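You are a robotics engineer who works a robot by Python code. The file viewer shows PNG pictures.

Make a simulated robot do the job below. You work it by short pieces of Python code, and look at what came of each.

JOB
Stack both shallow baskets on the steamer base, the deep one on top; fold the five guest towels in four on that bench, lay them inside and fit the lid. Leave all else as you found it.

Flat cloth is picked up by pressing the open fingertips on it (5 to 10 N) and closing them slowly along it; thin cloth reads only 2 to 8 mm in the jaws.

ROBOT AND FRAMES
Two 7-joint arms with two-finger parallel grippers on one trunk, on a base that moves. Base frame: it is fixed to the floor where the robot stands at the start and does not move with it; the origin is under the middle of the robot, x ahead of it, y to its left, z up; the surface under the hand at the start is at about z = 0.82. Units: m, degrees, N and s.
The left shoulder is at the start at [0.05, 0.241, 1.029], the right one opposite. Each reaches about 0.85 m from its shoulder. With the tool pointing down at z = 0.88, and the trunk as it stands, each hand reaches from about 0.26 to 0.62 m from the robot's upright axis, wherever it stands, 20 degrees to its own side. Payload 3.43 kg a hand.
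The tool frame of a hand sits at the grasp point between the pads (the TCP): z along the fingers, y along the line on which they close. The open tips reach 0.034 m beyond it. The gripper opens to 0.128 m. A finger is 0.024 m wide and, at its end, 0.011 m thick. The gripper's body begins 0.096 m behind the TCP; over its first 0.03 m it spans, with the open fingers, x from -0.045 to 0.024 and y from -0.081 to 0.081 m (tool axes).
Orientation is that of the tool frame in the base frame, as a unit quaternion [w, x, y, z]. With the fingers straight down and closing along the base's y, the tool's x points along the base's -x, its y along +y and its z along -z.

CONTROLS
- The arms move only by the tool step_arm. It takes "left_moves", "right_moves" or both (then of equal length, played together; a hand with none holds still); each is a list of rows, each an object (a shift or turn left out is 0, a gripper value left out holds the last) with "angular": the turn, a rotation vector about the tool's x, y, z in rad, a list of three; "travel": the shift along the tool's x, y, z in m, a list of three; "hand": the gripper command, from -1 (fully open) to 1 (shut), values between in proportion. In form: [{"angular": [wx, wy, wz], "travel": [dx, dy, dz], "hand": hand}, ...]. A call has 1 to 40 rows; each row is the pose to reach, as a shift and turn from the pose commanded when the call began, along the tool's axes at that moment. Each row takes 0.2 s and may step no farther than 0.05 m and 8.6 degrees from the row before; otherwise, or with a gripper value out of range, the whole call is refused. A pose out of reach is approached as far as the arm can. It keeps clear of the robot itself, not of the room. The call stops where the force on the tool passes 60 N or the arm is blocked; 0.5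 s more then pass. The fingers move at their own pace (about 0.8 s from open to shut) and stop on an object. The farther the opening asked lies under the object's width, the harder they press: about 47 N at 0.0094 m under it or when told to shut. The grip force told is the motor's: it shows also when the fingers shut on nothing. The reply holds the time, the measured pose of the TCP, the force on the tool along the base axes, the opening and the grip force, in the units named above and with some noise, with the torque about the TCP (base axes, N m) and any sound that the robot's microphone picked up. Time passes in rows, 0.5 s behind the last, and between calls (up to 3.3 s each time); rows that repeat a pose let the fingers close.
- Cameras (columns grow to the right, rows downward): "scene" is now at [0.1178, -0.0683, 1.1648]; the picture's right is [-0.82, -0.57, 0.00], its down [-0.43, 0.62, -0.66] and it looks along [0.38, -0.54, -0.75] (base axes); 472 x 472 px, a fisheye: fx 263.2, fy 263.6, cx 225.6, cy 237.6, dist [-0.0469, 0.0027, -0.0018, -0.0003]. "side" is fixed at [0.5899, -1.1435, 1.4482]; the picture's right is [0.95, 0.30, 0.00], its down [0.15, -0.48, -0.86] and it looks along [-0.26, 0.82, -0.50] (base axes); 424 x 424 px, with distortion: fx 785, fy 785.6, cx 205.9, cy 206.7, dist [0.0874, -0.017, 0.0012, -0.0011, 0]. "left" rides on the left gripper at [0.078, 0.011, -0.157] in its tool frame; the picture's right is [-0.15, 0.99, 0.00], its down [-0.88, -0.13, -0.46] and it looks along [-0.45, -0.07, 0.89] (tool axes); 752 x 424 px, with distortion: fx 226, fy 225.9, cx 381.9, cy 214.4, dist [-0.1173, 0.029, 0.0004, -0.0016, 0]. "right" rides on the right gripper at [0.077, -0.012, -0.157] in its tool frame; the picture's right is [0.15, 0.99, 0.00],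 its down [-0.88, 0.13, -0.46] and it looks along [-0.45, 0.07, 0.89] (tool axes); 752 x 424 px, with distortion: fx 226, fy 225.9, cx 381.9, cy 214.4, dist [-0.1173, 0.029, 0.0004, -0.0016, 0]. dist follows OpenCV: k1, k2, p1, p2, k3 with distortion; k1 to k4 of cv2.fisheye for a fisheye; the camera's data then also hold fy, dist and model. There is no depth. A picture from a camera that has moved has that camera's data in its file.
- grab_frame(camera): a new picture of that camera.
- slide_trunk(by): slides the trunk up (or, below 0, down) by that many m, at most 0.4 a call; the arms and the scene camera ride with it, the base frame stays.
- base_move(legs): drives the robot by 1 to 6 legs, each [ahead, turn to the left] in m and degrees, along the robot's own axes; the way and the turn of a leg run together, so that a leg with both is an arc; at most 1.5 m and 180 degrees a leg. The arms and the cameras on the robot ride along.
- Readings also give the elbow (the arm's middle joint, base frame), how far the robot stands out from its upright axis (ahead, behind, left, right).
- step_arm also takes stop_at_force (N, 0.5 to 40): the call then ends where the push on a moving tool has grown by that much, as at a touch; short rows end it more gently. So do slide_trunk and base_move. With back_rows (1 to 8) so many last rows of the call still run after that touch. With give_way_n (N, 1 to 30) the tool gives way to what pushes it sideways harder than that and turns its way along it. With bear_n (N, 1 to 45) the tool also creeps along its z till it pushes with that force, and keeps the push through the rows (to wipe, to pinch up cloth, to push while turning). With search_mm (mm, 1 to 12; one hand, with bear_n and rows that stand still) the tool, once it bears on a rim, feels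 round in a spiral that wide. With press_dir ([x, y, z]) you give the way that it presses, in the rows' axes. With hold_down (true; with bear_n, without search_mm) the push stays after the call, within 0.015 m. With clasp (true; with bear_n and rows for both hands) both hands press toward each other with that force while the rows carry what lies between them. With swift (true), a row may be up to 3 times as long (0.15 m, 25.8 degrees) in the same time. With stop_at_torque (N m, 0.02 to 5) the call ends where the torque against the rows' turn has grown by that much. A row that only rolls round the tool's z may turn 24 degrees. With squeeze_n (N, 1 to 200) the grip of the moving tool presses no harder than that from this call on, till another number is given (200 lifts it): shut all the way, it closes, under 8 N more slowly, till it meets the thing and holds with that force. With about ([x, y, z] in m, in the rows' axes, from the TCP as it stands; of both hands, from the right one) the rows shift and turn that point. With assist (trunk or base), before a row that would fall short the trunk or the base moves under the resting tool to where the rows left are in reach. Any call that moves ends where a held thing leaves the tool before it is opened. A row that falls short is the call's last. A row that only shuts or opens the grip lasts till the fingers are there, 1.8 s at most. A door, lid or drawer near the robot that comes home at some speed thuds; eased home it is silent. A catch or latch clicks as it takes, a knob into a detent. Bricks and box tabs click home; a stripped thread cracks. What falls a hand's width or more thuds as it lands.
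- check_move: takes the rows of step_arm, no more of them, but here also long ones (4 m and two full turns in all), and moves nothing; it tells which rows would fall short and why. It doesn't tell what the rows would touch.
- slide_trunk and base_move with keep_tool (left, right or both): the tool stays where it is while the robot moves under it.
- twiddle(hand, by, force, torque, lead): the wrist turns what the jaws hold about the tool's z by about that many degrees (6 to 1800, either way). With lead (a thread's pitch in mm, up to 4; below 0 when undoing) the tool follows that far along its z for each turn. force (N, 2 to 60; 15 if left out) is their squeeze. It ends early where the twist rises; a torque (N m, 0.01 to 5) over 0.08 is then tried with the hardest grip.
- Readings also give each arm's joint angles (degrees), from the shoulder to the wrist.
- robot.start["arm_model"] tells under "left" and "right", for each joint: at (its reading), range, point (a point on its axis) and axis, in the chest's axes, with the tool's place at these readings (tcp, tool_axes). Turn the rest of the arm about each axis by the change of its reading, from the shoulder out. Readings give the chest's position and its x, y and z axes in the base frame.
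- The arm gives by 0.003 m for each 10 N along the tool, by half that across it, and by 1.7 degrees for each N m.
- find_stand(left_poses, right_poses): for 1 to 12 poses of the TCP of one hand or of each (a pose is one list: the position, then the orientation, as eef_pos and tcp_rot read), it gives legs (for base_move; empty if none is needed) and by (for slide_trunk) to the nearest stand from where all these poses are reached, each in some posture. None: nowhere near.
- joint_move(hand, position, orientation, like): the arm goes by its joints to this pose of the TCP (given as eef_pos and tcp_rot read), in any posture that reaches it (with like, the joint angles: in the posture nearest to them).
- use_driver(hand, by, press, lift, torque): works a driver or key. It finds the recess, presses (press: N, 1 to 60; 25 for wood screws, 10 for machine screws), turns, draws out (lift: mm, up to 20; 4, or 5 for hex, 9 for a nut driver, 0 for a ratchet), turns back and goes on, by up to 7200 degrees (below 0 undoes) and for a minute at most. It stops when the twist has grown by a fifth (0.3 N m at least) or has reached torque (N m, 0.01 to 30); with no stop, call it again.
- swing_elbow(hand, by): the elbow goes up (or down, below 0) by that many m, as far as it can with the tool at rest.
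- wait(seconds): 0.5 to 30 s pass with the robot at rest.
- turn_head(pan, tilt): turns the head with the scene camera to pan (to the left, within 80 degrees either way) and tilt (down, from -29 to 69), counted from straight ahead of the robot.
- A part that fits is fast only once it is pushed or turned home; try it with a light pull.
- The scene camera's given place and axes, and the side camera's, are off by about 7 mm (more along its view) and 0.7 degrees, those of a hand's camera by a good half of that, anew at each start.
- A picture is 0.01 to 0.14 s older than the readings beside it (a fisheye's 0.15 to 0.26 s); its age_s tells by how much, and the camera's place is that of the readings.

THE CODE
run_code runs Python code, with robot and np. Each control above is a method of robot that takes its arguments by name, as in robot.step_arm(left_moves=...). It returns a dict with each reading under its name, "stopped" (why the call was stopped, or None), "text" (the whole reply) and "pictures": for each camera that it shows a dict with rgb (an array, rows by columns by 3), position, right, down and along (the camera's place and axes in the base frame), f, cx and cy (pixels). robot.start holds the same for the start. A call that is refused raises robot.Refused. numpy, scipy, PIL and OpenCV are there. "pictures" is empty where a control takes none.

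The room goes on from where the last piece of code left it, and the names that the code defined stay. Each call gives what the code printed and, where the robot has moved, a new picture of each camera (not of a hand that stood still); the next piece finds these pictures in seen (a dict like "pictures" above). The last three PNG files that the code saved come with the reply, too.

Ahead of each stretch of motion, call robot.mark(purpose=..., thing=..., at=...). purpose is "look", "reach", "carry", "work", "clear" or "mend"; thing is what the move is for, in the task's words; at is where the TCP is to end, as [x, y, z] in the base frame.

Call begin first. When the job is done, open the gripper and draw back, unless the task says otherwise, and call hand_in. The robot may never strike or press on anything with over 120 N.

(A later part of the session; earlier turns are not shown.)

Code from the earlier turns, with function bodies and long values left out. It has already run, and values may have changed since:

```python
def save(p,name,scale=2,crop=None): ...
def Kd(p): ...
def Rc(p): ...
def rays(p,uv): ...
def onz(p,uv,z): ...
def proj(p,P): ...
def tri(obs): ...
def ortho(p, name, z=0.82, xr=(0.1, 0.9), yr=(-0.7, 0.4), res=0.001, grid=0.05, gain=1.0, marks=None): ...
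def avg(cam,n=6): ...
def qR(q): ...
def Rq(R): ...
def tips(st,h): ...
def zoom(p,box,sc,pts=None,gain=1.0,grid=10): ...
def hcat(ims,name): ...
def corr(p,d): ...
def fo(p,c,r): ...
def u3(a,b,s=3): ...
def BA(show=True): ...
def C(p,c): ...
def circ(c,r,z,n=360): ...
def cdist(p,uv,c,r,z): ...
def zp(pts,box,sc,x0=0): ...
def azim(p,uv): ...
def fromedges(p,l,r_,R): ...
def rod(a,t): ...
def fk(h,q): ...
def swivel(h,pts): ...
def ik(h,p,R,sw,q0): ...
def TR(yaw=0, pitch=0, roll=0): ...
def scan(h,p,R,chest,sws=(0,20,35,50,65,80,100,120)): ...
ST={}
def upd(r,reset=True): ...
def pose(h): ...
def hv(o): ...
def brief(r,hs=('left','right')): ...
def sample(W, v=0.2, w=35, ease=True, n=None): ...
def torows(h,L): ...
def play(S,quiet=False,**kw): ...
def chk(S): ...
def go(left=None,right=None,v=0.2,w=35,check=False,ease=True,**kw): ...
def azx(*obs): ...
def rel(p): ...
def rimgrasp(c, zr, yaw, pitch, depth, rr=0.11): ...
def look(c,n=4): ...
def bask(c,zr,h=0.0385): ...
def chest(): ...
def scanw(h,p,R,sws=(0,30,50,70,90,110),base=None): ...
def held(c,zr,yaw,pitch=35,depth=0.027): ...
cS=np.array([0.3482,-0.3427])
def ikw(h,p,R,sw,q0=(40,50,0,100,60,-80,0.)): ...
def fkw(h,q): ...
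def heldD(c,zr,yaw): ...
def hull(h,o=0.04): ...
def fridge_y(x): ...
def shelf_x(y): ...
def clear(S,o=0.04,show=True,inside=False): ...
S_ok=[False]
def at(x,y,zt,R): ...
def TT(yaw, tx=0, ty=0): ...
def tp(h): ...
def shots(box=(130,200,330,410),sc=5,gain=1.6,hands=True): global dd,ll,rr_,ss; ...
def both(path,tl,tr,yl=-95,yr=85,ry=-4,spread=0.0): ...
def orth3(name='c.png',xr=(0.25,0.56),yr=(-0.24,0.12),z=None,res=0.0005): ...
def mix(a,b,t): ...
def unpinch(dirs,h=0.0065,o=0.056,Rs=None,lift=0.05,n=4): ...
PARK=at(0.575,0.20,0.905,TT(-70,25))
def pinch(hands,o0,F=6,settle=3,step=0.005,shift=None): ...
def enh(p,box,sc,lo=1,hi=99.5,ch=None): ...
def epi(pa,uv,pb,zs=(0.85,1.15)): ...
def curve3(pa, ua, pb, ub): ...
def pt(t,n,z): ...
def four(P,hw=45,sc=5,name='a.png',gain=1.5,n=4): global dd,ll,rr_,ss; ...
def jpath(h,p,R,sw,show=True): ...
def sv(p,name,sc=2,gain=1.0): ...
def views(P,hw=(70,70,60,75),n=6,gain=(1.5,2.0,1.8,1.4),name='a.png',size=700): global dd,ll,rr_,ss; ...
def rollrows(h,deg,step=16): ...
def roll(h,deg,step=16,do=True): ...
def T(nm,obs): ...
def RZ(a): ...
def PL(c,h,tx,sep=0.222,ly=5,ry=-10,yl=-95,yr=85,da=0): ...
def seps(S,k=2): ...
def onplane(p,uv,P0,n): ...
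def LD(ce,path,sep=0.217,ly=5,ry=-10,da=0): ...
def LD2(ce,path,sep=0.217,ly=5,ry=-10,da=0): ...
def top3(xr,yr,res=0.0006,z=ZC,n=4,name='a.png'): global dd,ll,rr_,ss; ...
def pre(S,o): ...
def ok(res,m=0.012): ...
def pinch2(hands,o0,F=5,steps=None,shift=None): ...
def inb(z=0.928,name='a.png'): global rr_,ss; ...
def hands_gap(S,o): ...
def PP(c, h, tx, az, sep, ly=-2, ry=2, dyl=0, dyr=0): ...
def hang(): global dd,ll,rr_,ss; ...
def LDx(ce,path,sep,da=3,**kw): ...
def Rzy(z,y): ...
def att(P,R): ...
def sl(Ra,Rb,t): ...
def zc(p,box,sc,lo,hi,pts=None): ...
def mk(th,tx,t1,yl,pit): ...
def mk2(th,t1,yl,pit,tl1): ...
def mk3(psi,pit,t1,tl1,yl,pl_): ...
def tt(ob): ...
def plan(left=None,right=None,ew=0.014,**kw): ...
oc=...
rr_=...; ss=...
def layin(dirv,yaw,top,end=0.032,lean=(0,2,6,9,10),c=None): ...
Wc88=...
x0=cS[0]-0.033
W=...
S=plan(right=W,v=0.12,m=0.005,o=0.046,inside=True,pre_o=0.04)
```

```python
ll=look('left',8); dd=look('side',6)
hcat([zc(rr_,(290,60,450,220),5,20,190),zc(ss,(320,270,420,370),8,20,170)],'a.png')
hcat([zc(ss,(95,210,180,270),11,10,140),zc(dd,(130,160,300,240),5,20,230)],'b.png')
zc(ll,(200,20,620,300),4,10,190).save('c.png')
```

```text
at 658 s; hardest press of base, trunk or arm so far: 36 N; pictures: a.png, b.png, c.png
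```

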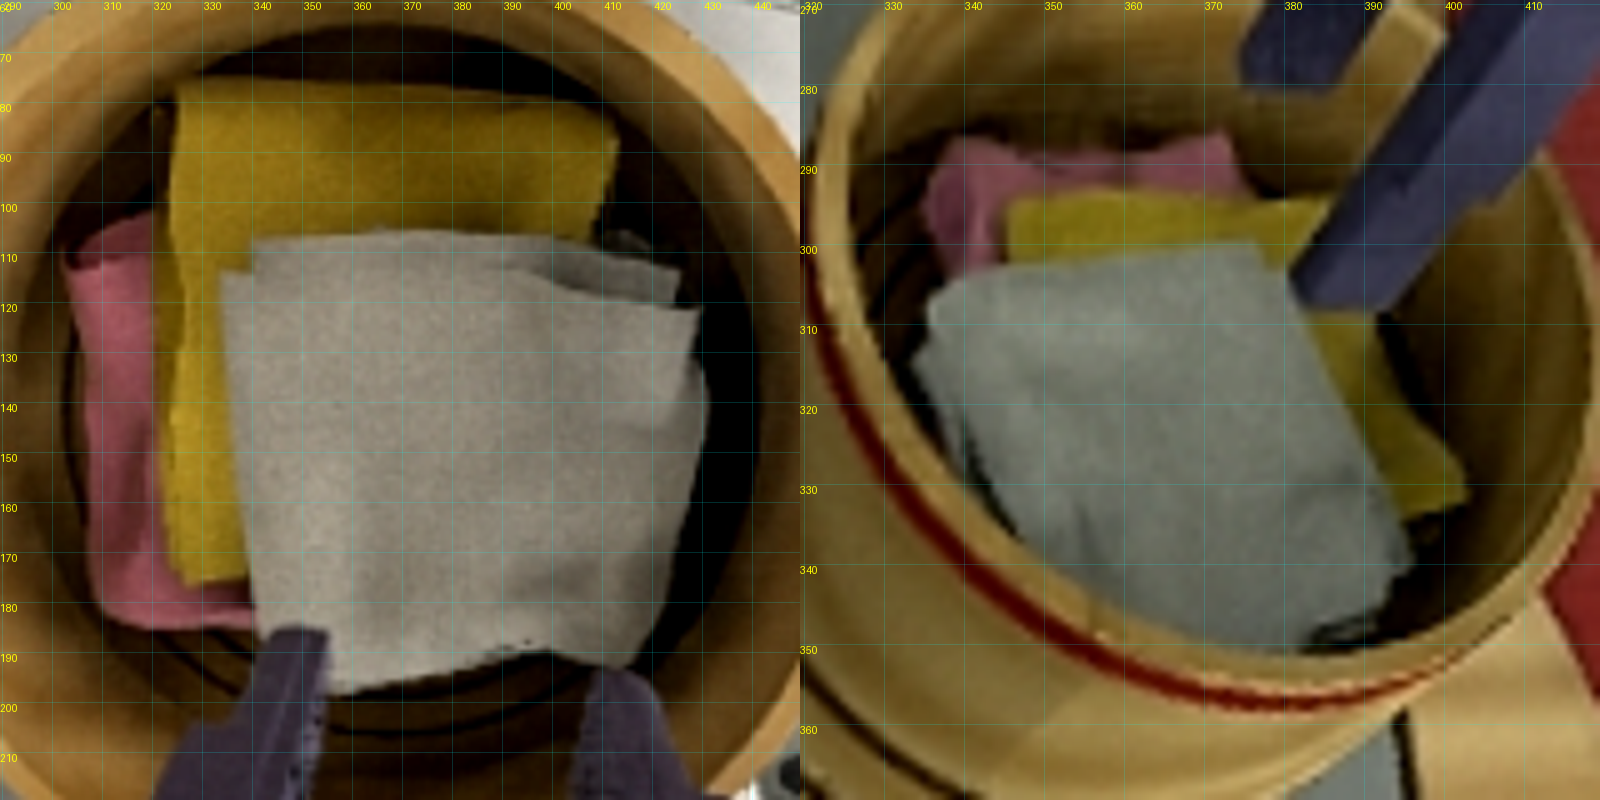

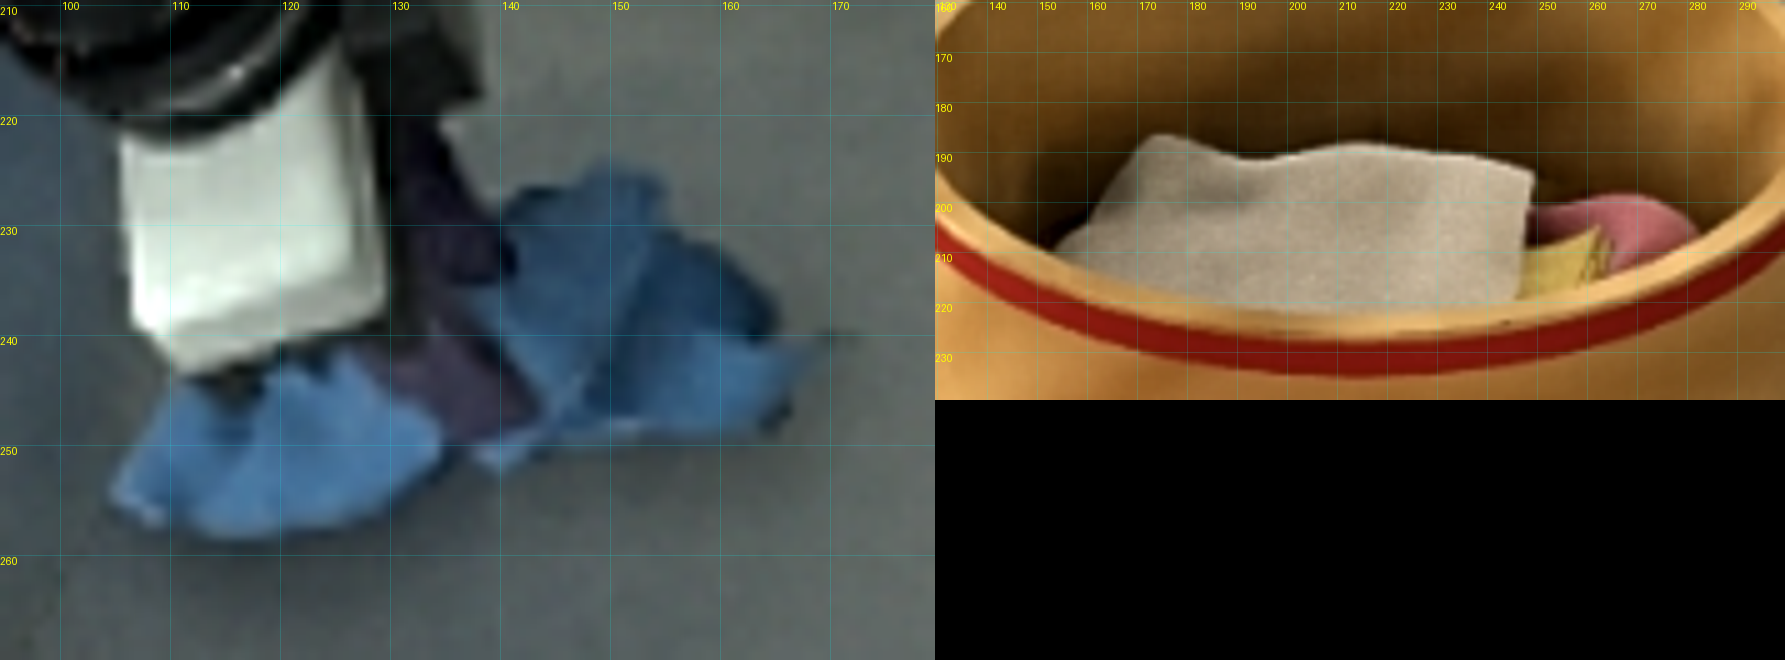

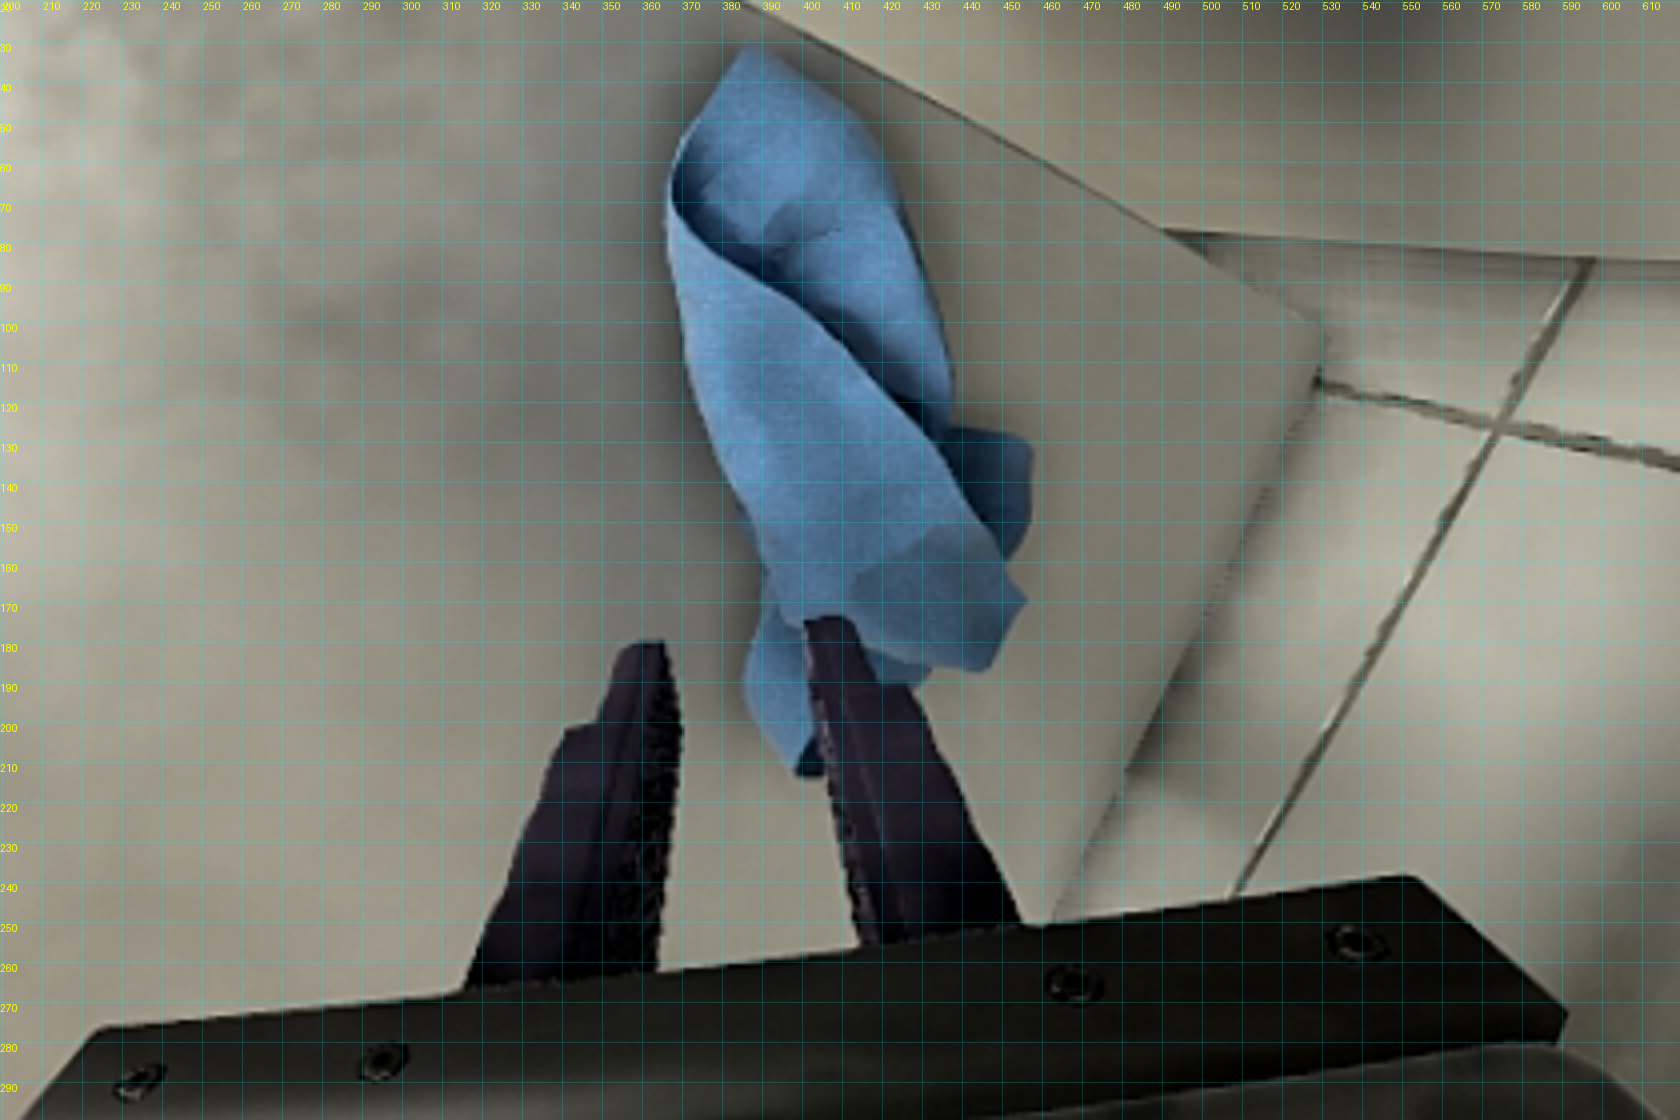

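```python
T('w corner1',[(rr_,(333.5,113.5)),(ss,(376.5,299))])
T('w corner2',[(ss,(335.3,307)),(dd,(249,194))])
T('w corner3',[(rr_,(425.5,113.5)),(ss,(396.5,339.5))])
T('w corner4',[(rr_,(414,193)),(dd,(174,186.5))])
bA=T('A',[(ll,(386,31)),(ss,(104.5,254.5))])
bB=T('B',[(ll,(456,169.5)),(ss,(149.5,224))])
bC=T('C',[(ll,(446,187)),(ss,(154.5,226))])
bD=T('D',[(ll,(398,212)),(ss,(167.5,241.5))])
bE=T('E',[(ll,(385,190)),(ss,(164,248.5))])
bF=T('F',[(ll,(457,131)),(ss,(142,227))])
hcat([zc(ll,(350,20,480,225),8,10,190),oc(ll,10,190,(0.56,0.80),(0.10,0.36),0.0003,z=0.835)],'a.png')
print(PARK, pose('left'))
```

```text
w corner1 [ 0.3921 -0.3888  0.9438] [0.0003 0.0003] | ll [222.8 510. ] rr [333.7 113.4] ss [376.4 298.9] dd [238.4 241.7]
w corner2 [ 0.3755 -0.2794  0.9461] [0.0012 0.0012] | ll [195.3 506.9] rr [346.5 195.1] ss [335.1 306.5] dd [248.2 194.3]
w corner3 [ 0.2791 -0.3973  0.9613] [0.0013 0.0013] | ll [ 52.8 685.2] rr [426.4 112.9] ss [396.1 339.1] dd [146.  218.5]
w corner4 [ 0.2782 -0.29    0.948 ] [0.0013 0.0013] | ll [ 20.3 653.1] rr [414.9 192.8] ss [348.2 348.4] dd [175.  186.5]
A [0.5879 0.3285 0.8341] [0.0005 0.0005] | ll [385.7  30.5] rr [289.1 353. ] ss [104.6 254.4] dd [433.6 110.8]
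B [0.7091 0.2058 0.8592] [0.0002 0.0002] | ll [456.1 169.6] rr [239.2 333.4] ss [149.5 224. ] dd [504.1 132.4]
C [0.6948 0.1834 0.8652] [0.0008 0.0008] | ll [445.4 186.7] rr [240.8 330.8] ss [154.5 225.7] dd [495.9 133.6]
D [0.6497 0.134  0.8426] [0.0008 0.0008] | ll [398.5 212.3] rr [255.8 314.3] ss [167.4 241.8] dd [465.1 154.6]
E [0.6438 0.1505 0.8127] [0.0049 0.0049] | ll [387.8 192. ] rr [263.7 309.9] ss [163.3 250. ] dd [459.  165.5]
F [0.7322 0.249  0.8202] [0.0043 0.0043] | ll [459.7 132.5] rr [242.1 330.3] ss [141.7 228.2] dd [513.5 143.8]
(array([0.56063098, 0.2       , 0.93581446]), array([[-0.30997552,  0.85165074,  0.42261826],
       [ 0.93969262,  0.34202014,  0.        ],
       [-0.14454396,  0.39713126, -0.90630779]])) (array([0.5709, 0.1935, 0.9338]), array([[-0.31178424,  0.85265646,  0.41924641],
       [ 0.93808228,  0.34634651, -0.00676288],
       [-0.15097094,  0.39117906, -0.9078473 ]]))
at 658 s; hardest press of base, trunk or arm so far: 36 N; pictures: a.png
```

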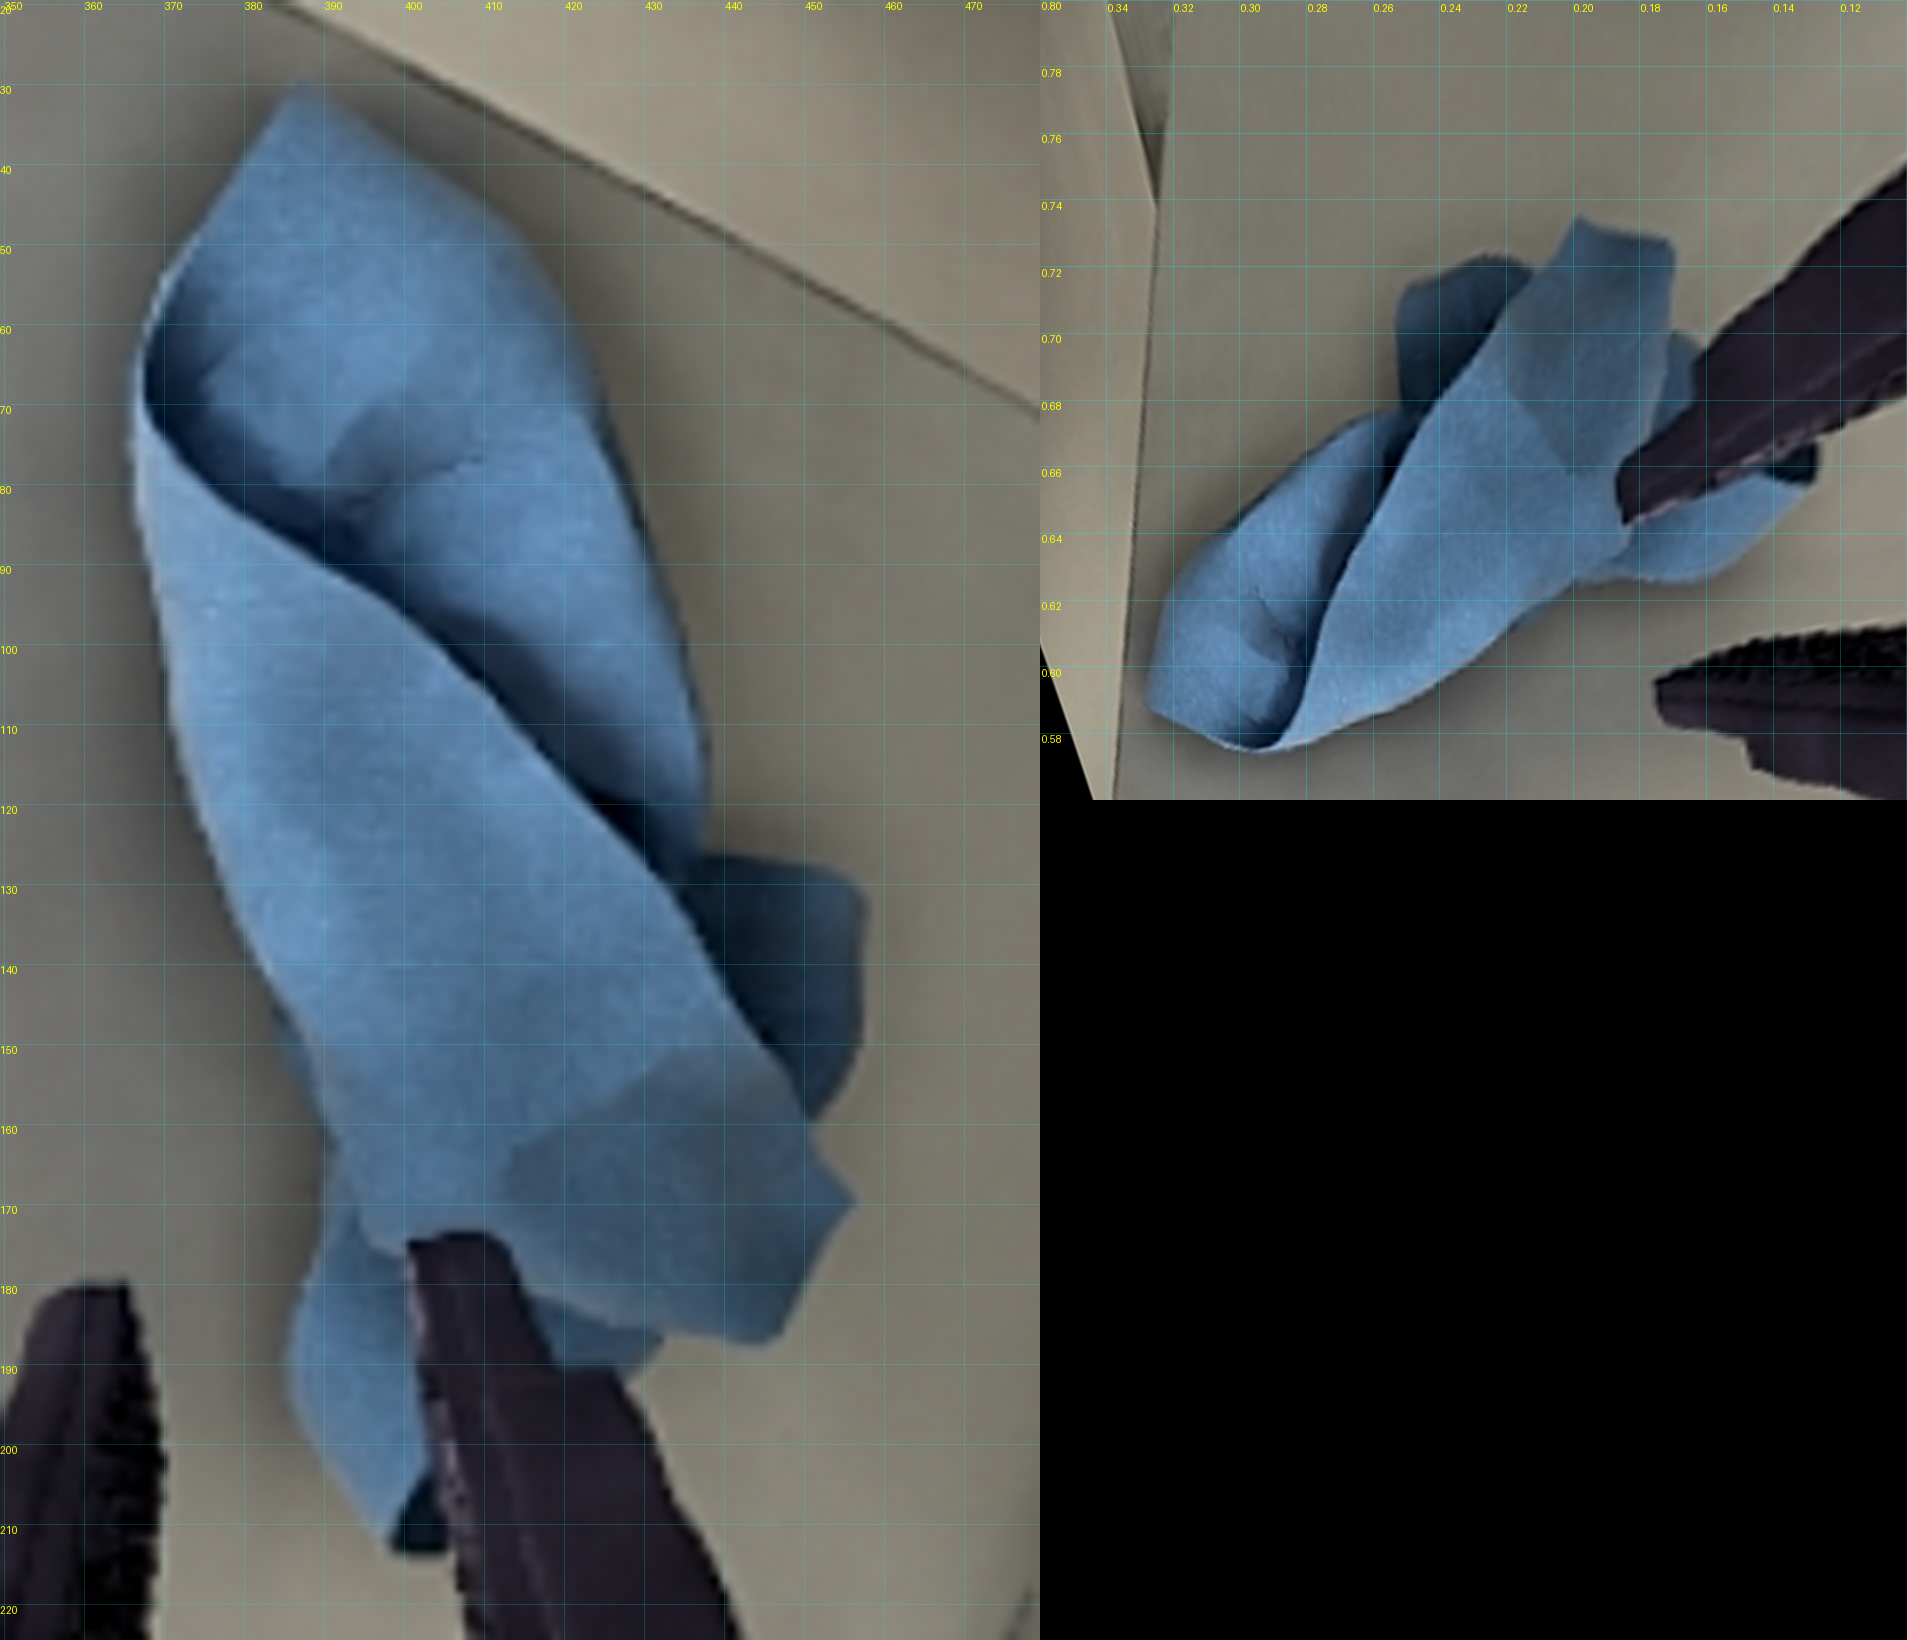

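```python
ss=look('scene',16); rr_=look('right',8); dd=look('side',8)
hcat([zc(ss,(98,232,140,264),24,30,150),zc(dd,(384,70,424,140),11,20,200)],'a.png')
```

```text
at 658 s; hardest press of base, trunk or arm so far: 36 N; pictures: a.png
```

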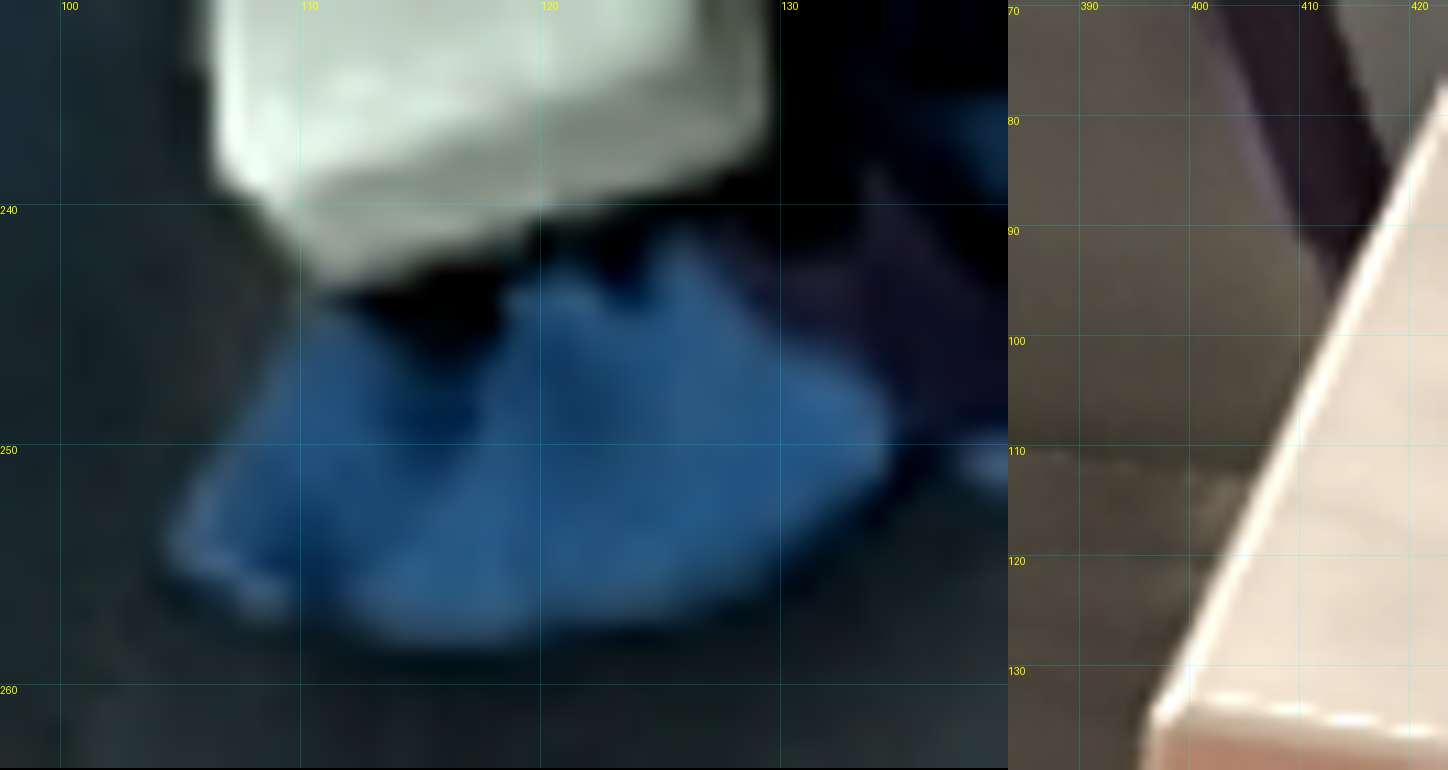

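```python
llA=ll; ssA=ss
Lw=[at(0.582,0.215,0.902,TT(-38,29,0))+(0.04,),at(0.58,0.248,0.893,TR(-4,32))+(0.05,)]
Rw=[at(0.40,-0.25,1.07,TT(55,24,9))+(0.036,),at(0.473,-0.16,1.045,TR(24,55))+(0.03,)]
S=plan(left=Lw,right=Rw,v=0.16,o=0.05)
if S_ok[0]:
    robot.mark(purpose='reach',thing='blue towel',at=list(Lw[-1][0]))
    play(S)
    ll=look('left',8); ss=look('scene',10); rr_=look('right',8)
    u,v=proj(ll,np.array([0.64,0.25,0.84]))[0]; u2,v2=proj(rr_,np.array([0.64,0.25,0.84]))[0]
    hcat([zc(ll,(int(u-110),int(v-70),int(u+100),int(v+80)),6,10,190),zc(rr_,(int(u2-45),int(v2-45),int(u2+45),int(v2+45)),8,10,190)],'a.png')
    zc(ss,(95,210,180,270),14,10,140).save('b.png')
```

```text
clear: {'l.shelf': '0.047@1', 'l.fridge': '0.055@13', 'l.elbowworst': '-0.020@13', 'r.stack': '0.059@6'} hands 0.307@13
check: 13 rows; every row is in reach
TOO NEAR {('left', 'elbowworst'): (np.float64(-0.019793294141270956), 13)}
NOT OK
ELBOW margin too small (np.float64(-0.019793294141270956), 13)
at 658 s; hardest press of base, trunk or arm so far: 36 N; pictures: scene, side
```

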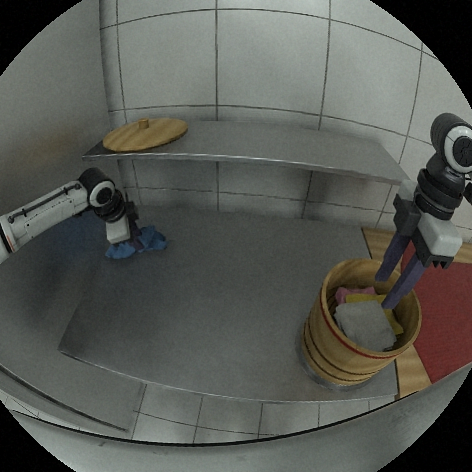

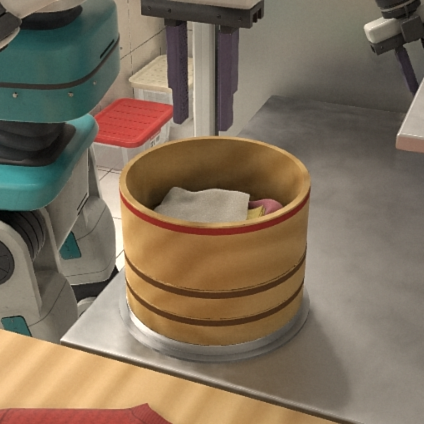

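```python
def marg(P,R,o=0.05):
    d=clear({'left':[att(P,R)+(o,)]},o=o,show=False); return {k[1]:round(float(v[0]),3) for k,v in d.items() if k[1] in('shelf','fridge','elbowworst','bench')}
print(ST['left_elbow'] if 'left_elbow' in ST else [k for k in ST])
for P in [(0.595,0.255,0.885),(0.60,0.262,0.843)]:
    for tx,ty in [(15,0),(20,0),(25,0),(20,8),(25,8),(30,8),(25,14),(30,14)]:
        print(P,tx,ty,marg(P,TT(-5,tx,ty)))
```

```text
[0.213, 0.344, 1.18]
(0.595, 0.255, 0.885) 15 0 {'shelf': 0.052, 'fridge': 0.049, 'bench': 0.184, 'elbowworst': 0.053}
(0.595, 0.255, 0.885) 20 0 {'shelf': 0.071, 'fridge': 0.05, 'bench': 0.178, 'elbowworst': 0.028}
(0.595, 0.255, 0.885) 25 0 {'shelf': 0.089, 'fridge': 0.051, 'bench': 0.171, 'elbowworst': 0.01}
(0.595, 0.255, 0.885) 20 8 {'shelf': 0.069, 'fridge': 0.068, 'bench': 0.166, 'elbowworst': 0.04}
(0.595, 0.255, 0.885) 25 8 {'shelf': 0.087, 'fridge': 0.069, 'bench': 0.159, 'elbowworst': 0.021}
(0.595, 0.255, 0.885) 30 8 {'shelf': 0.102, 'fridge': 0.069, 'bench': 0.152, 'elbowworst': 0.007}
(0.595, 0.255, 0.885) 25 14 {'shelf': 0.086, 'fridge': 0.083, 'bench': 0.149, 'elbowworst': 0.033}
(0.595, 0.255, 0.885) 30 14 {'shelf': 0.101, 'fridge': 0.083, 'bench': 0.141, 'elbowworst': 0.019}
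(0.6, 0.262, 0.843) 15 0 {'shelf': 0.059, 'fridge': 0.042, 'bench': 0.142, 'elbowworst': 0.072}
(0.6, 0.262, 0.843) 20 0 {'shelf': 0.081, 'fridge': 0.042, 'bench': 0.136, 'elbowworst': 0.042}
(0.6, 0.262, 0.843) 25 0 {'shelf': 0.104, 'fridge': 0.043, 'bench': 0.129, 'elbowworst': 0.021}
(0.6, 0.262, 0.843) 20 8 {'shelf': 0.078, 'fridge': 0.061, 'bench': 0.124, 'elbowworst': 0.052}
(0.6, 0.262, 0.843) 25 8 {'shelf': 0.101, 'fridge': 0.061, 'bench': 0.117, 'elbowworst': 0.032}
(0.6, 0.262, 0.843) 30 8 {'shelf': 0.122, 'fridge': 0.062, 'bench': 0.11, 'elbowworst': 0.017}
(0.6, 0.262, 0.843) 25 14 {'shelf': 0.1, 'fridge': 0.076, 'bench': 0.107, 'elbowworst': 0.044}
(0.6, 0.262, 0.843) 30 14 {'shelf': 0.122, 'fridge': 0.076, 'bench': 0.099, 'elbowworst': 0.028}
at 658 s; hardest press of base, trunk or arm so far: 36 N; pictures: none, as the robot has not moved
```

```python
Lw=[at(0.589,0.218,0.90,TT(-42,23,3))+(0.04,),at(0.593,0.25,0.89,TT(-14,20,5))+(0.05,)]
S=plan(left=Lw,right=Rw,v=0.16,o=0.05)
if S_ok[0]:
    robot.mark(purpose='reach',thing='blue towel',at=list(Lw[-1][0]))
    play(S)
    ll=look('left',8); ss=look('scene',10); rr_=look('right',8)
    u,v=proj(ll,np.array([0.64,0.25,0.84]))[0]; u2,v2=proj(rr_,np.array([0.64,0.25,0.84]))[0]
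    hcat([zc(ll,(int(u-110),int(v-70),int(u+100),int(v+80)),6,10,190),zc(rr_,(int(u2-45),int(v2-45),int(u2+45),int(v2+45)),8,10,190)],'a.png')
    zc(ss,(95,210,180,270),14,10,140).save('b.png')
```

```text
clear: {'l.shelf': '0.045@1', 'l.elbowworst': '0.021@1', 'r.stack': '0.059@6'} hands 0.290@13
check: 13 rows; every row is in reach
t 660.6 stopped: None chest [-0.0445, -0.0899, 1.2228] [-0.0446, -0.0906, 9.0]
  left [0.582, 0.246, 0.9217] F [0.5, -0.3, 1.8] T [0.08, 0.26, -0.06] open 0.0499 0.0 q [78.3, 29.6, -83.8, 62.6, 67.4, -69.4, 13.3] E [0.22, 0.331, 1.168]
  right [0.4477, -0.1714, 1.0631] F [-0.7, -3.0, -2.5] T [0.48, -0.89, 0.51] open 0.0297 0.0 q [86.1, 59.6, -91.9, 140.8, 31.8, -69.6, 77.0] E [0.251, -0.549, 1.21]
  > left joints allow a turn about the tool's z of: [180.0, -210.0]
  > right joints allow a turn about the tool's z of: [170.0, -280.0]
  > hardest press of base, trunk or arm so far: 36 N
  > stops so far: 2
at 661 s; hardest press of base, trunk or arm so far: 36 N; pictures: scene, right, left, side, a.png, b.png
```

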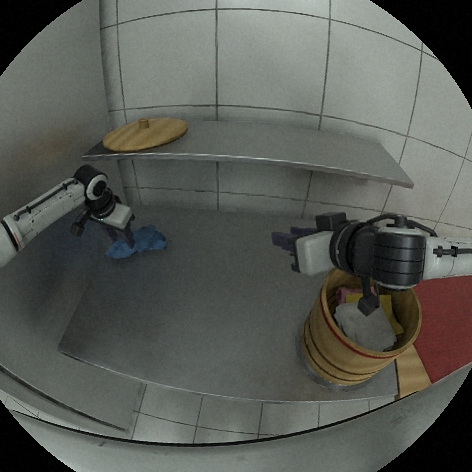

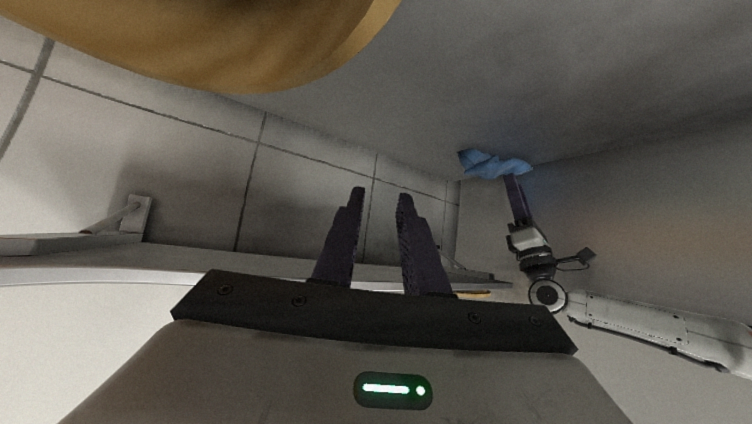

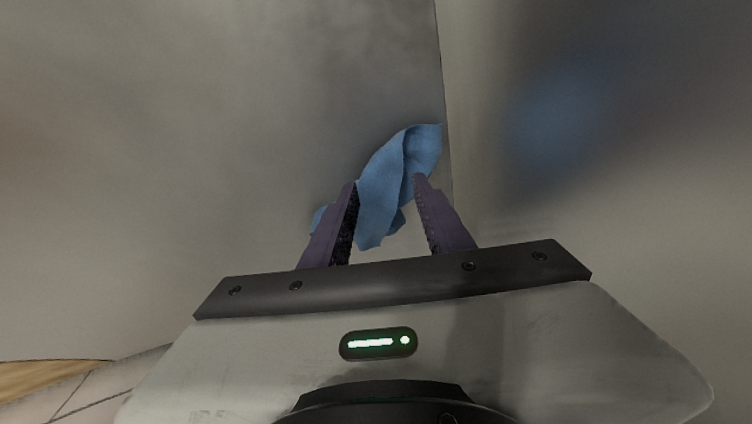

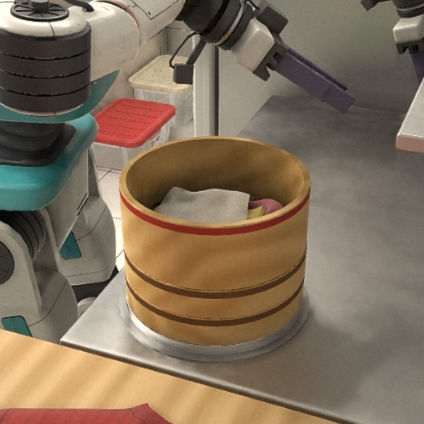

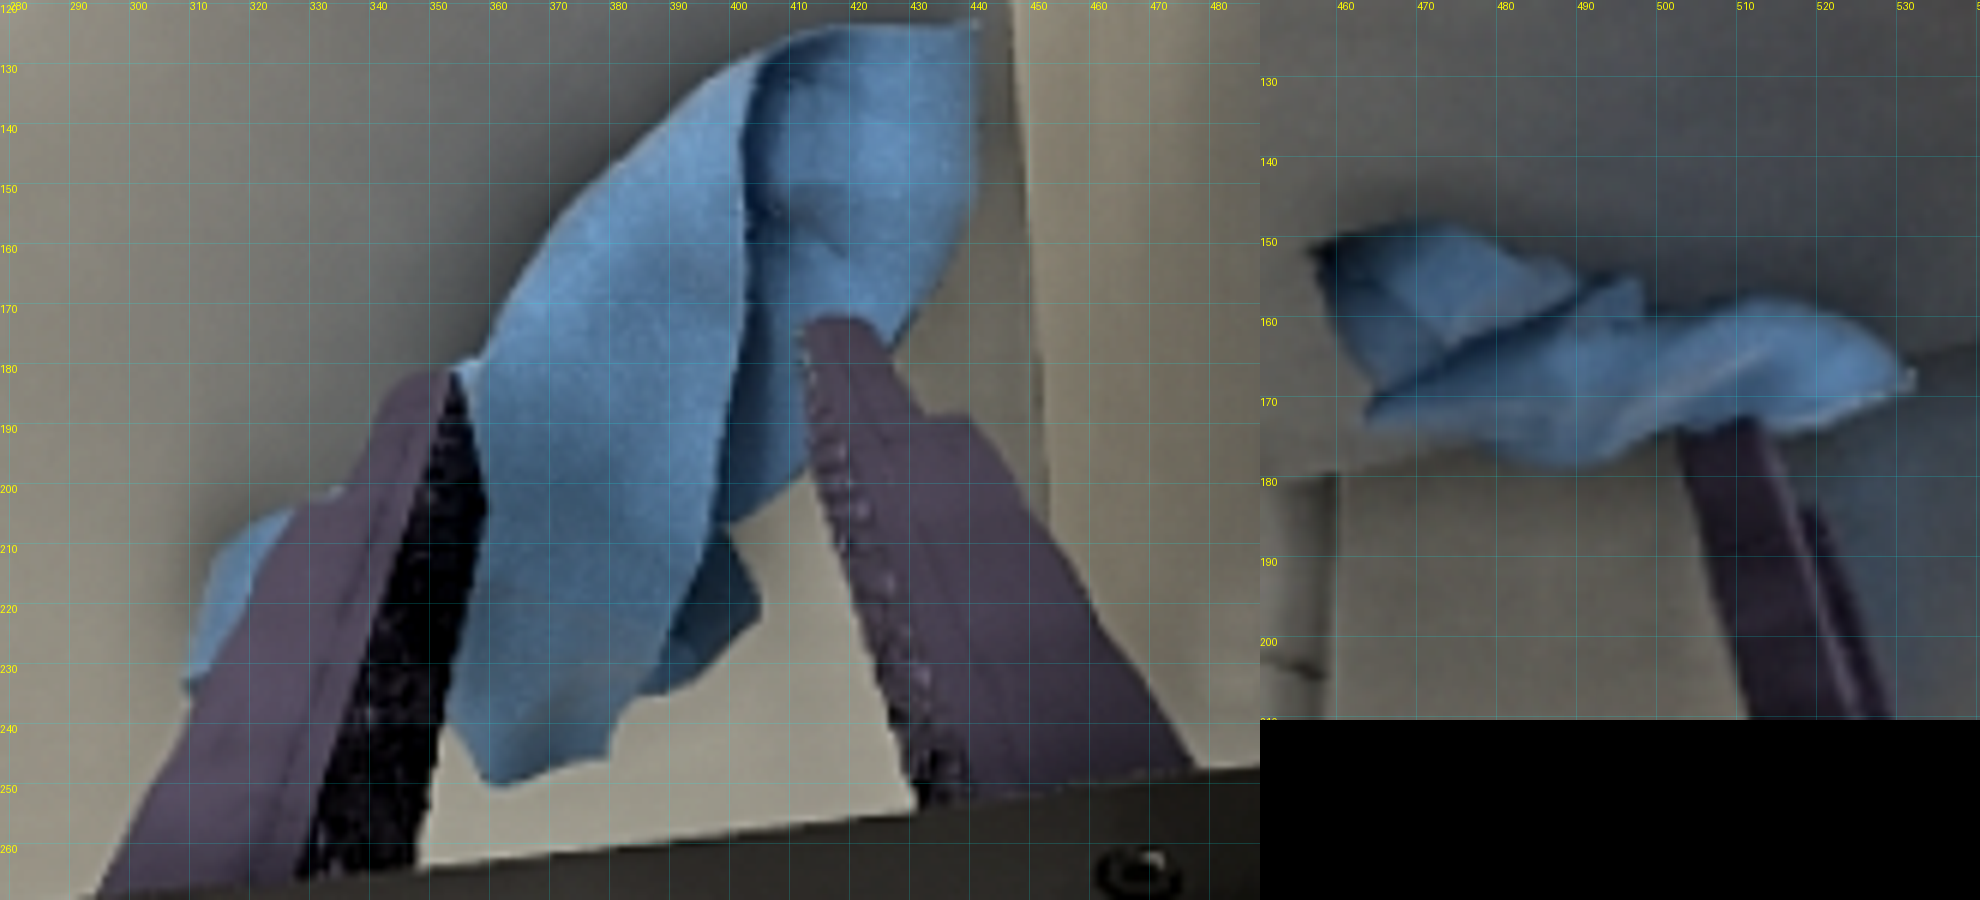

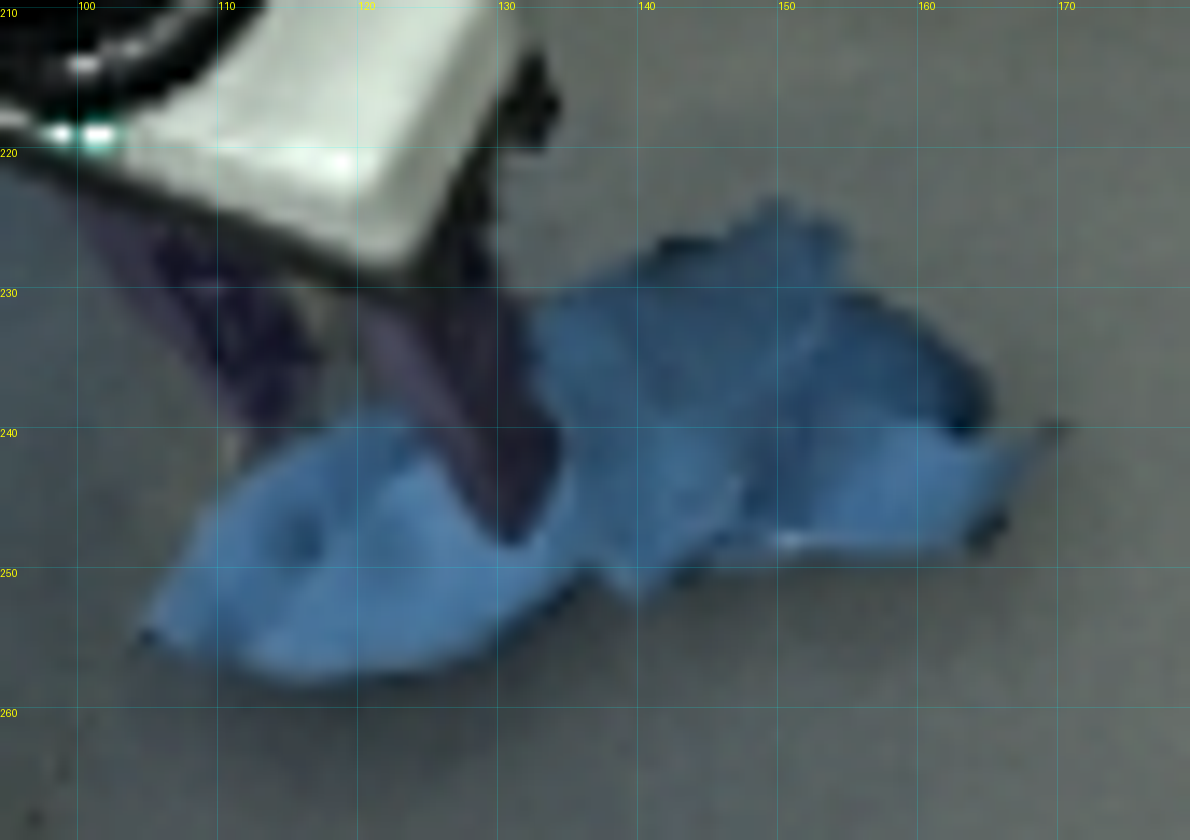

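```python
hemA=[(385,31),(378,42),(371,53),(367,63),(367.5,72),(372,78),(380,84),(390,90),(400,97),(410,106),(424,120),(436,135),(448,156),(456,169.5)]
hemB=[(441,123),(430,124),(418,124),(410,126),(404.5,130),(402.5,137),(402,145),(403,160),(402.5,175),(400,190),(397,207),(393,220),(388,230),(381,238),(379.5,246)]
H3=curve3(llA,hemA,ll,hemB); 
s=np.r_[0,np.cumsum(np.linalg.norm(np.diff(H3[:,:3],axis=0),axis=1))]
print(np.c_[H3,s.round(3)])
T('crease',[(llA,(409.5,77)),(ll,(420,162))])
T('crease2',[(llA,(395,82)),(ll,(408,154))])
T('A',[(llA,(386,30.5)),(ll,(441,123))])
T('low2',[(llA,(436,126)),(ll,(399,207))])
T('G',[(rr_,(498,160)),(ss,(139.5,252.5))])
```

```text
[[5.876e-01 3.280e-01 8.332e-01 0.000e+00 0.000e+00]
 [5.795e-01 3.154e-01 8.412e-01 0.000e+00 1.700e-02]
 [5.743e-01 3.046e-01 8.420e-01 0.000e+00 2.900e-02]
 [5.714e-01 2.953e-01 8.438e-01 0.000e+00 3.900e-02]
 [5.725e-01 2.878e-01 8.460e-01 0.000e+00 4.700e-02]
 [5.758e-01 2.833e-01 8.514e-01 0.000e+00 5.500e-02]
 [5.839e-01 2.798e-01 8.535e-01 0.000e+00 6.400e-02]
 [5.941e-01 2.767e-01 8.560e-01 0.000e+00 7.500e-02]
 [6.063e-01 2.728e-01 8.561e-01 0.000e+00 8.700e-02]
 [6.171e-01 2.668e-01 8.605e-01 0.000e+00 1.010e-01]
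 [6.362e-01 2.567e-01 8.631e-01 0.000e+00 1.220e-01]
 [6.511e-01 2.448e-01 8.707e-01 1.000e-04 1.430e-01]
 [6.839e-01 2.226e-01 8.635e-01 0.000e+00 1.830e-01]
 [7.058e-01 2.068e-01 8.621e-01 1.000e-04 2.100e-01]]
crease [0.6252 0.2958 0.8323] [0.0004 0.0004] | ll [419.7 162.2] rr [511.8 167.3] ss [117.7 246.9] dd [453.1 120.6]
crease2 [0.6141 0.2872 0.8234] [0.0003 0.0003] | ll [408.2 153.8] rr [513.9 162.2] ss [119.7 251.6] dd [445.9 126.1]
A [0.5892 0.3295 0.8313] [0.0003 0.0003] | ll [440.8 123.2] rr [531.4 167.6] ss [104.7 254.6] dd [434.2 112. ]
low2 [0.6686 0.2522 0.8443] [0.0001 0.0001] | ll [398.9 207.1] rr [488.  170.5] ss [133.3 235.4] dd [478.3 126.8]
G [0.605  0.2098 0.8419] [0.0046 0.0046] | ll [346.5 183.9] rr [499.6 158.6] ss [139.9 251. ] dd [440.1 133.5]
at 661 s; hardest press of base, trunk or arm so far: 36 N; pictures: none, as the robot has not moved
```

```python
Rg=TT(-17,21,4)
Lw=[at(0.594,0.258,0.866,Rg)+(0.062,),at(0.598,0.260,0.838,Rg)+(0.062,)]
S=plan(left=Lw,v=0.1,o=0.062,m=0.005)
if S_ok[0]:
    robot.mark(purpose='reach',thing='blue towel (raised hem)',at=list(Lw[-1][0]))
    p,R=Lw[-1][:2]
    S['left']=S['left']+[(p,R,o) for o in (0.05,0.036,0.022,0.0)]
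    play(S)
    ll=look('left',6); ss=look('scene',8); rr_=look('right',6)
    hcat([zc(ll,(290,100,500,280),5.5,10,190),zc(rr_,(450,125,545,215),8,10,190)],'a.png')
```

```text
clear: {'l.fridge': '0.050@4', 'l.tips': '0.009@4', 'l.elbowworst': '0.032@2'} hands 0.282@1
check: 4 rows; every row is in reach
t 668.5 stopped: None chest [-0.0446, -0.0898, 1.2228] [-0.0446, -0.0906, 9.0]
  left [0.5867, 0.2575, 0.8698] F [0.4, -0.5, 2.9] T [0.05, 0.3, 0.03] open 0.003 5.7 q [73.1, 28.4, -83.6, 56.9, 66.3, -62.1, 7.2] E [0.217, 0.325, 1.143]
  > left_mean force: [0.43, -0.45, 2.59]
  > right_mean force: [-0.91, -2.56, -2.53]
  > left joints allow a turn about the tool's z of: [180.0, -170.0]
  > hardest press of base, trunk or arm so far: 36 N
  > stops so far: 2
at 669 s; hardest press of base, trunk or arm so far: 36 N; pictures: scene, left, side, a.png
```

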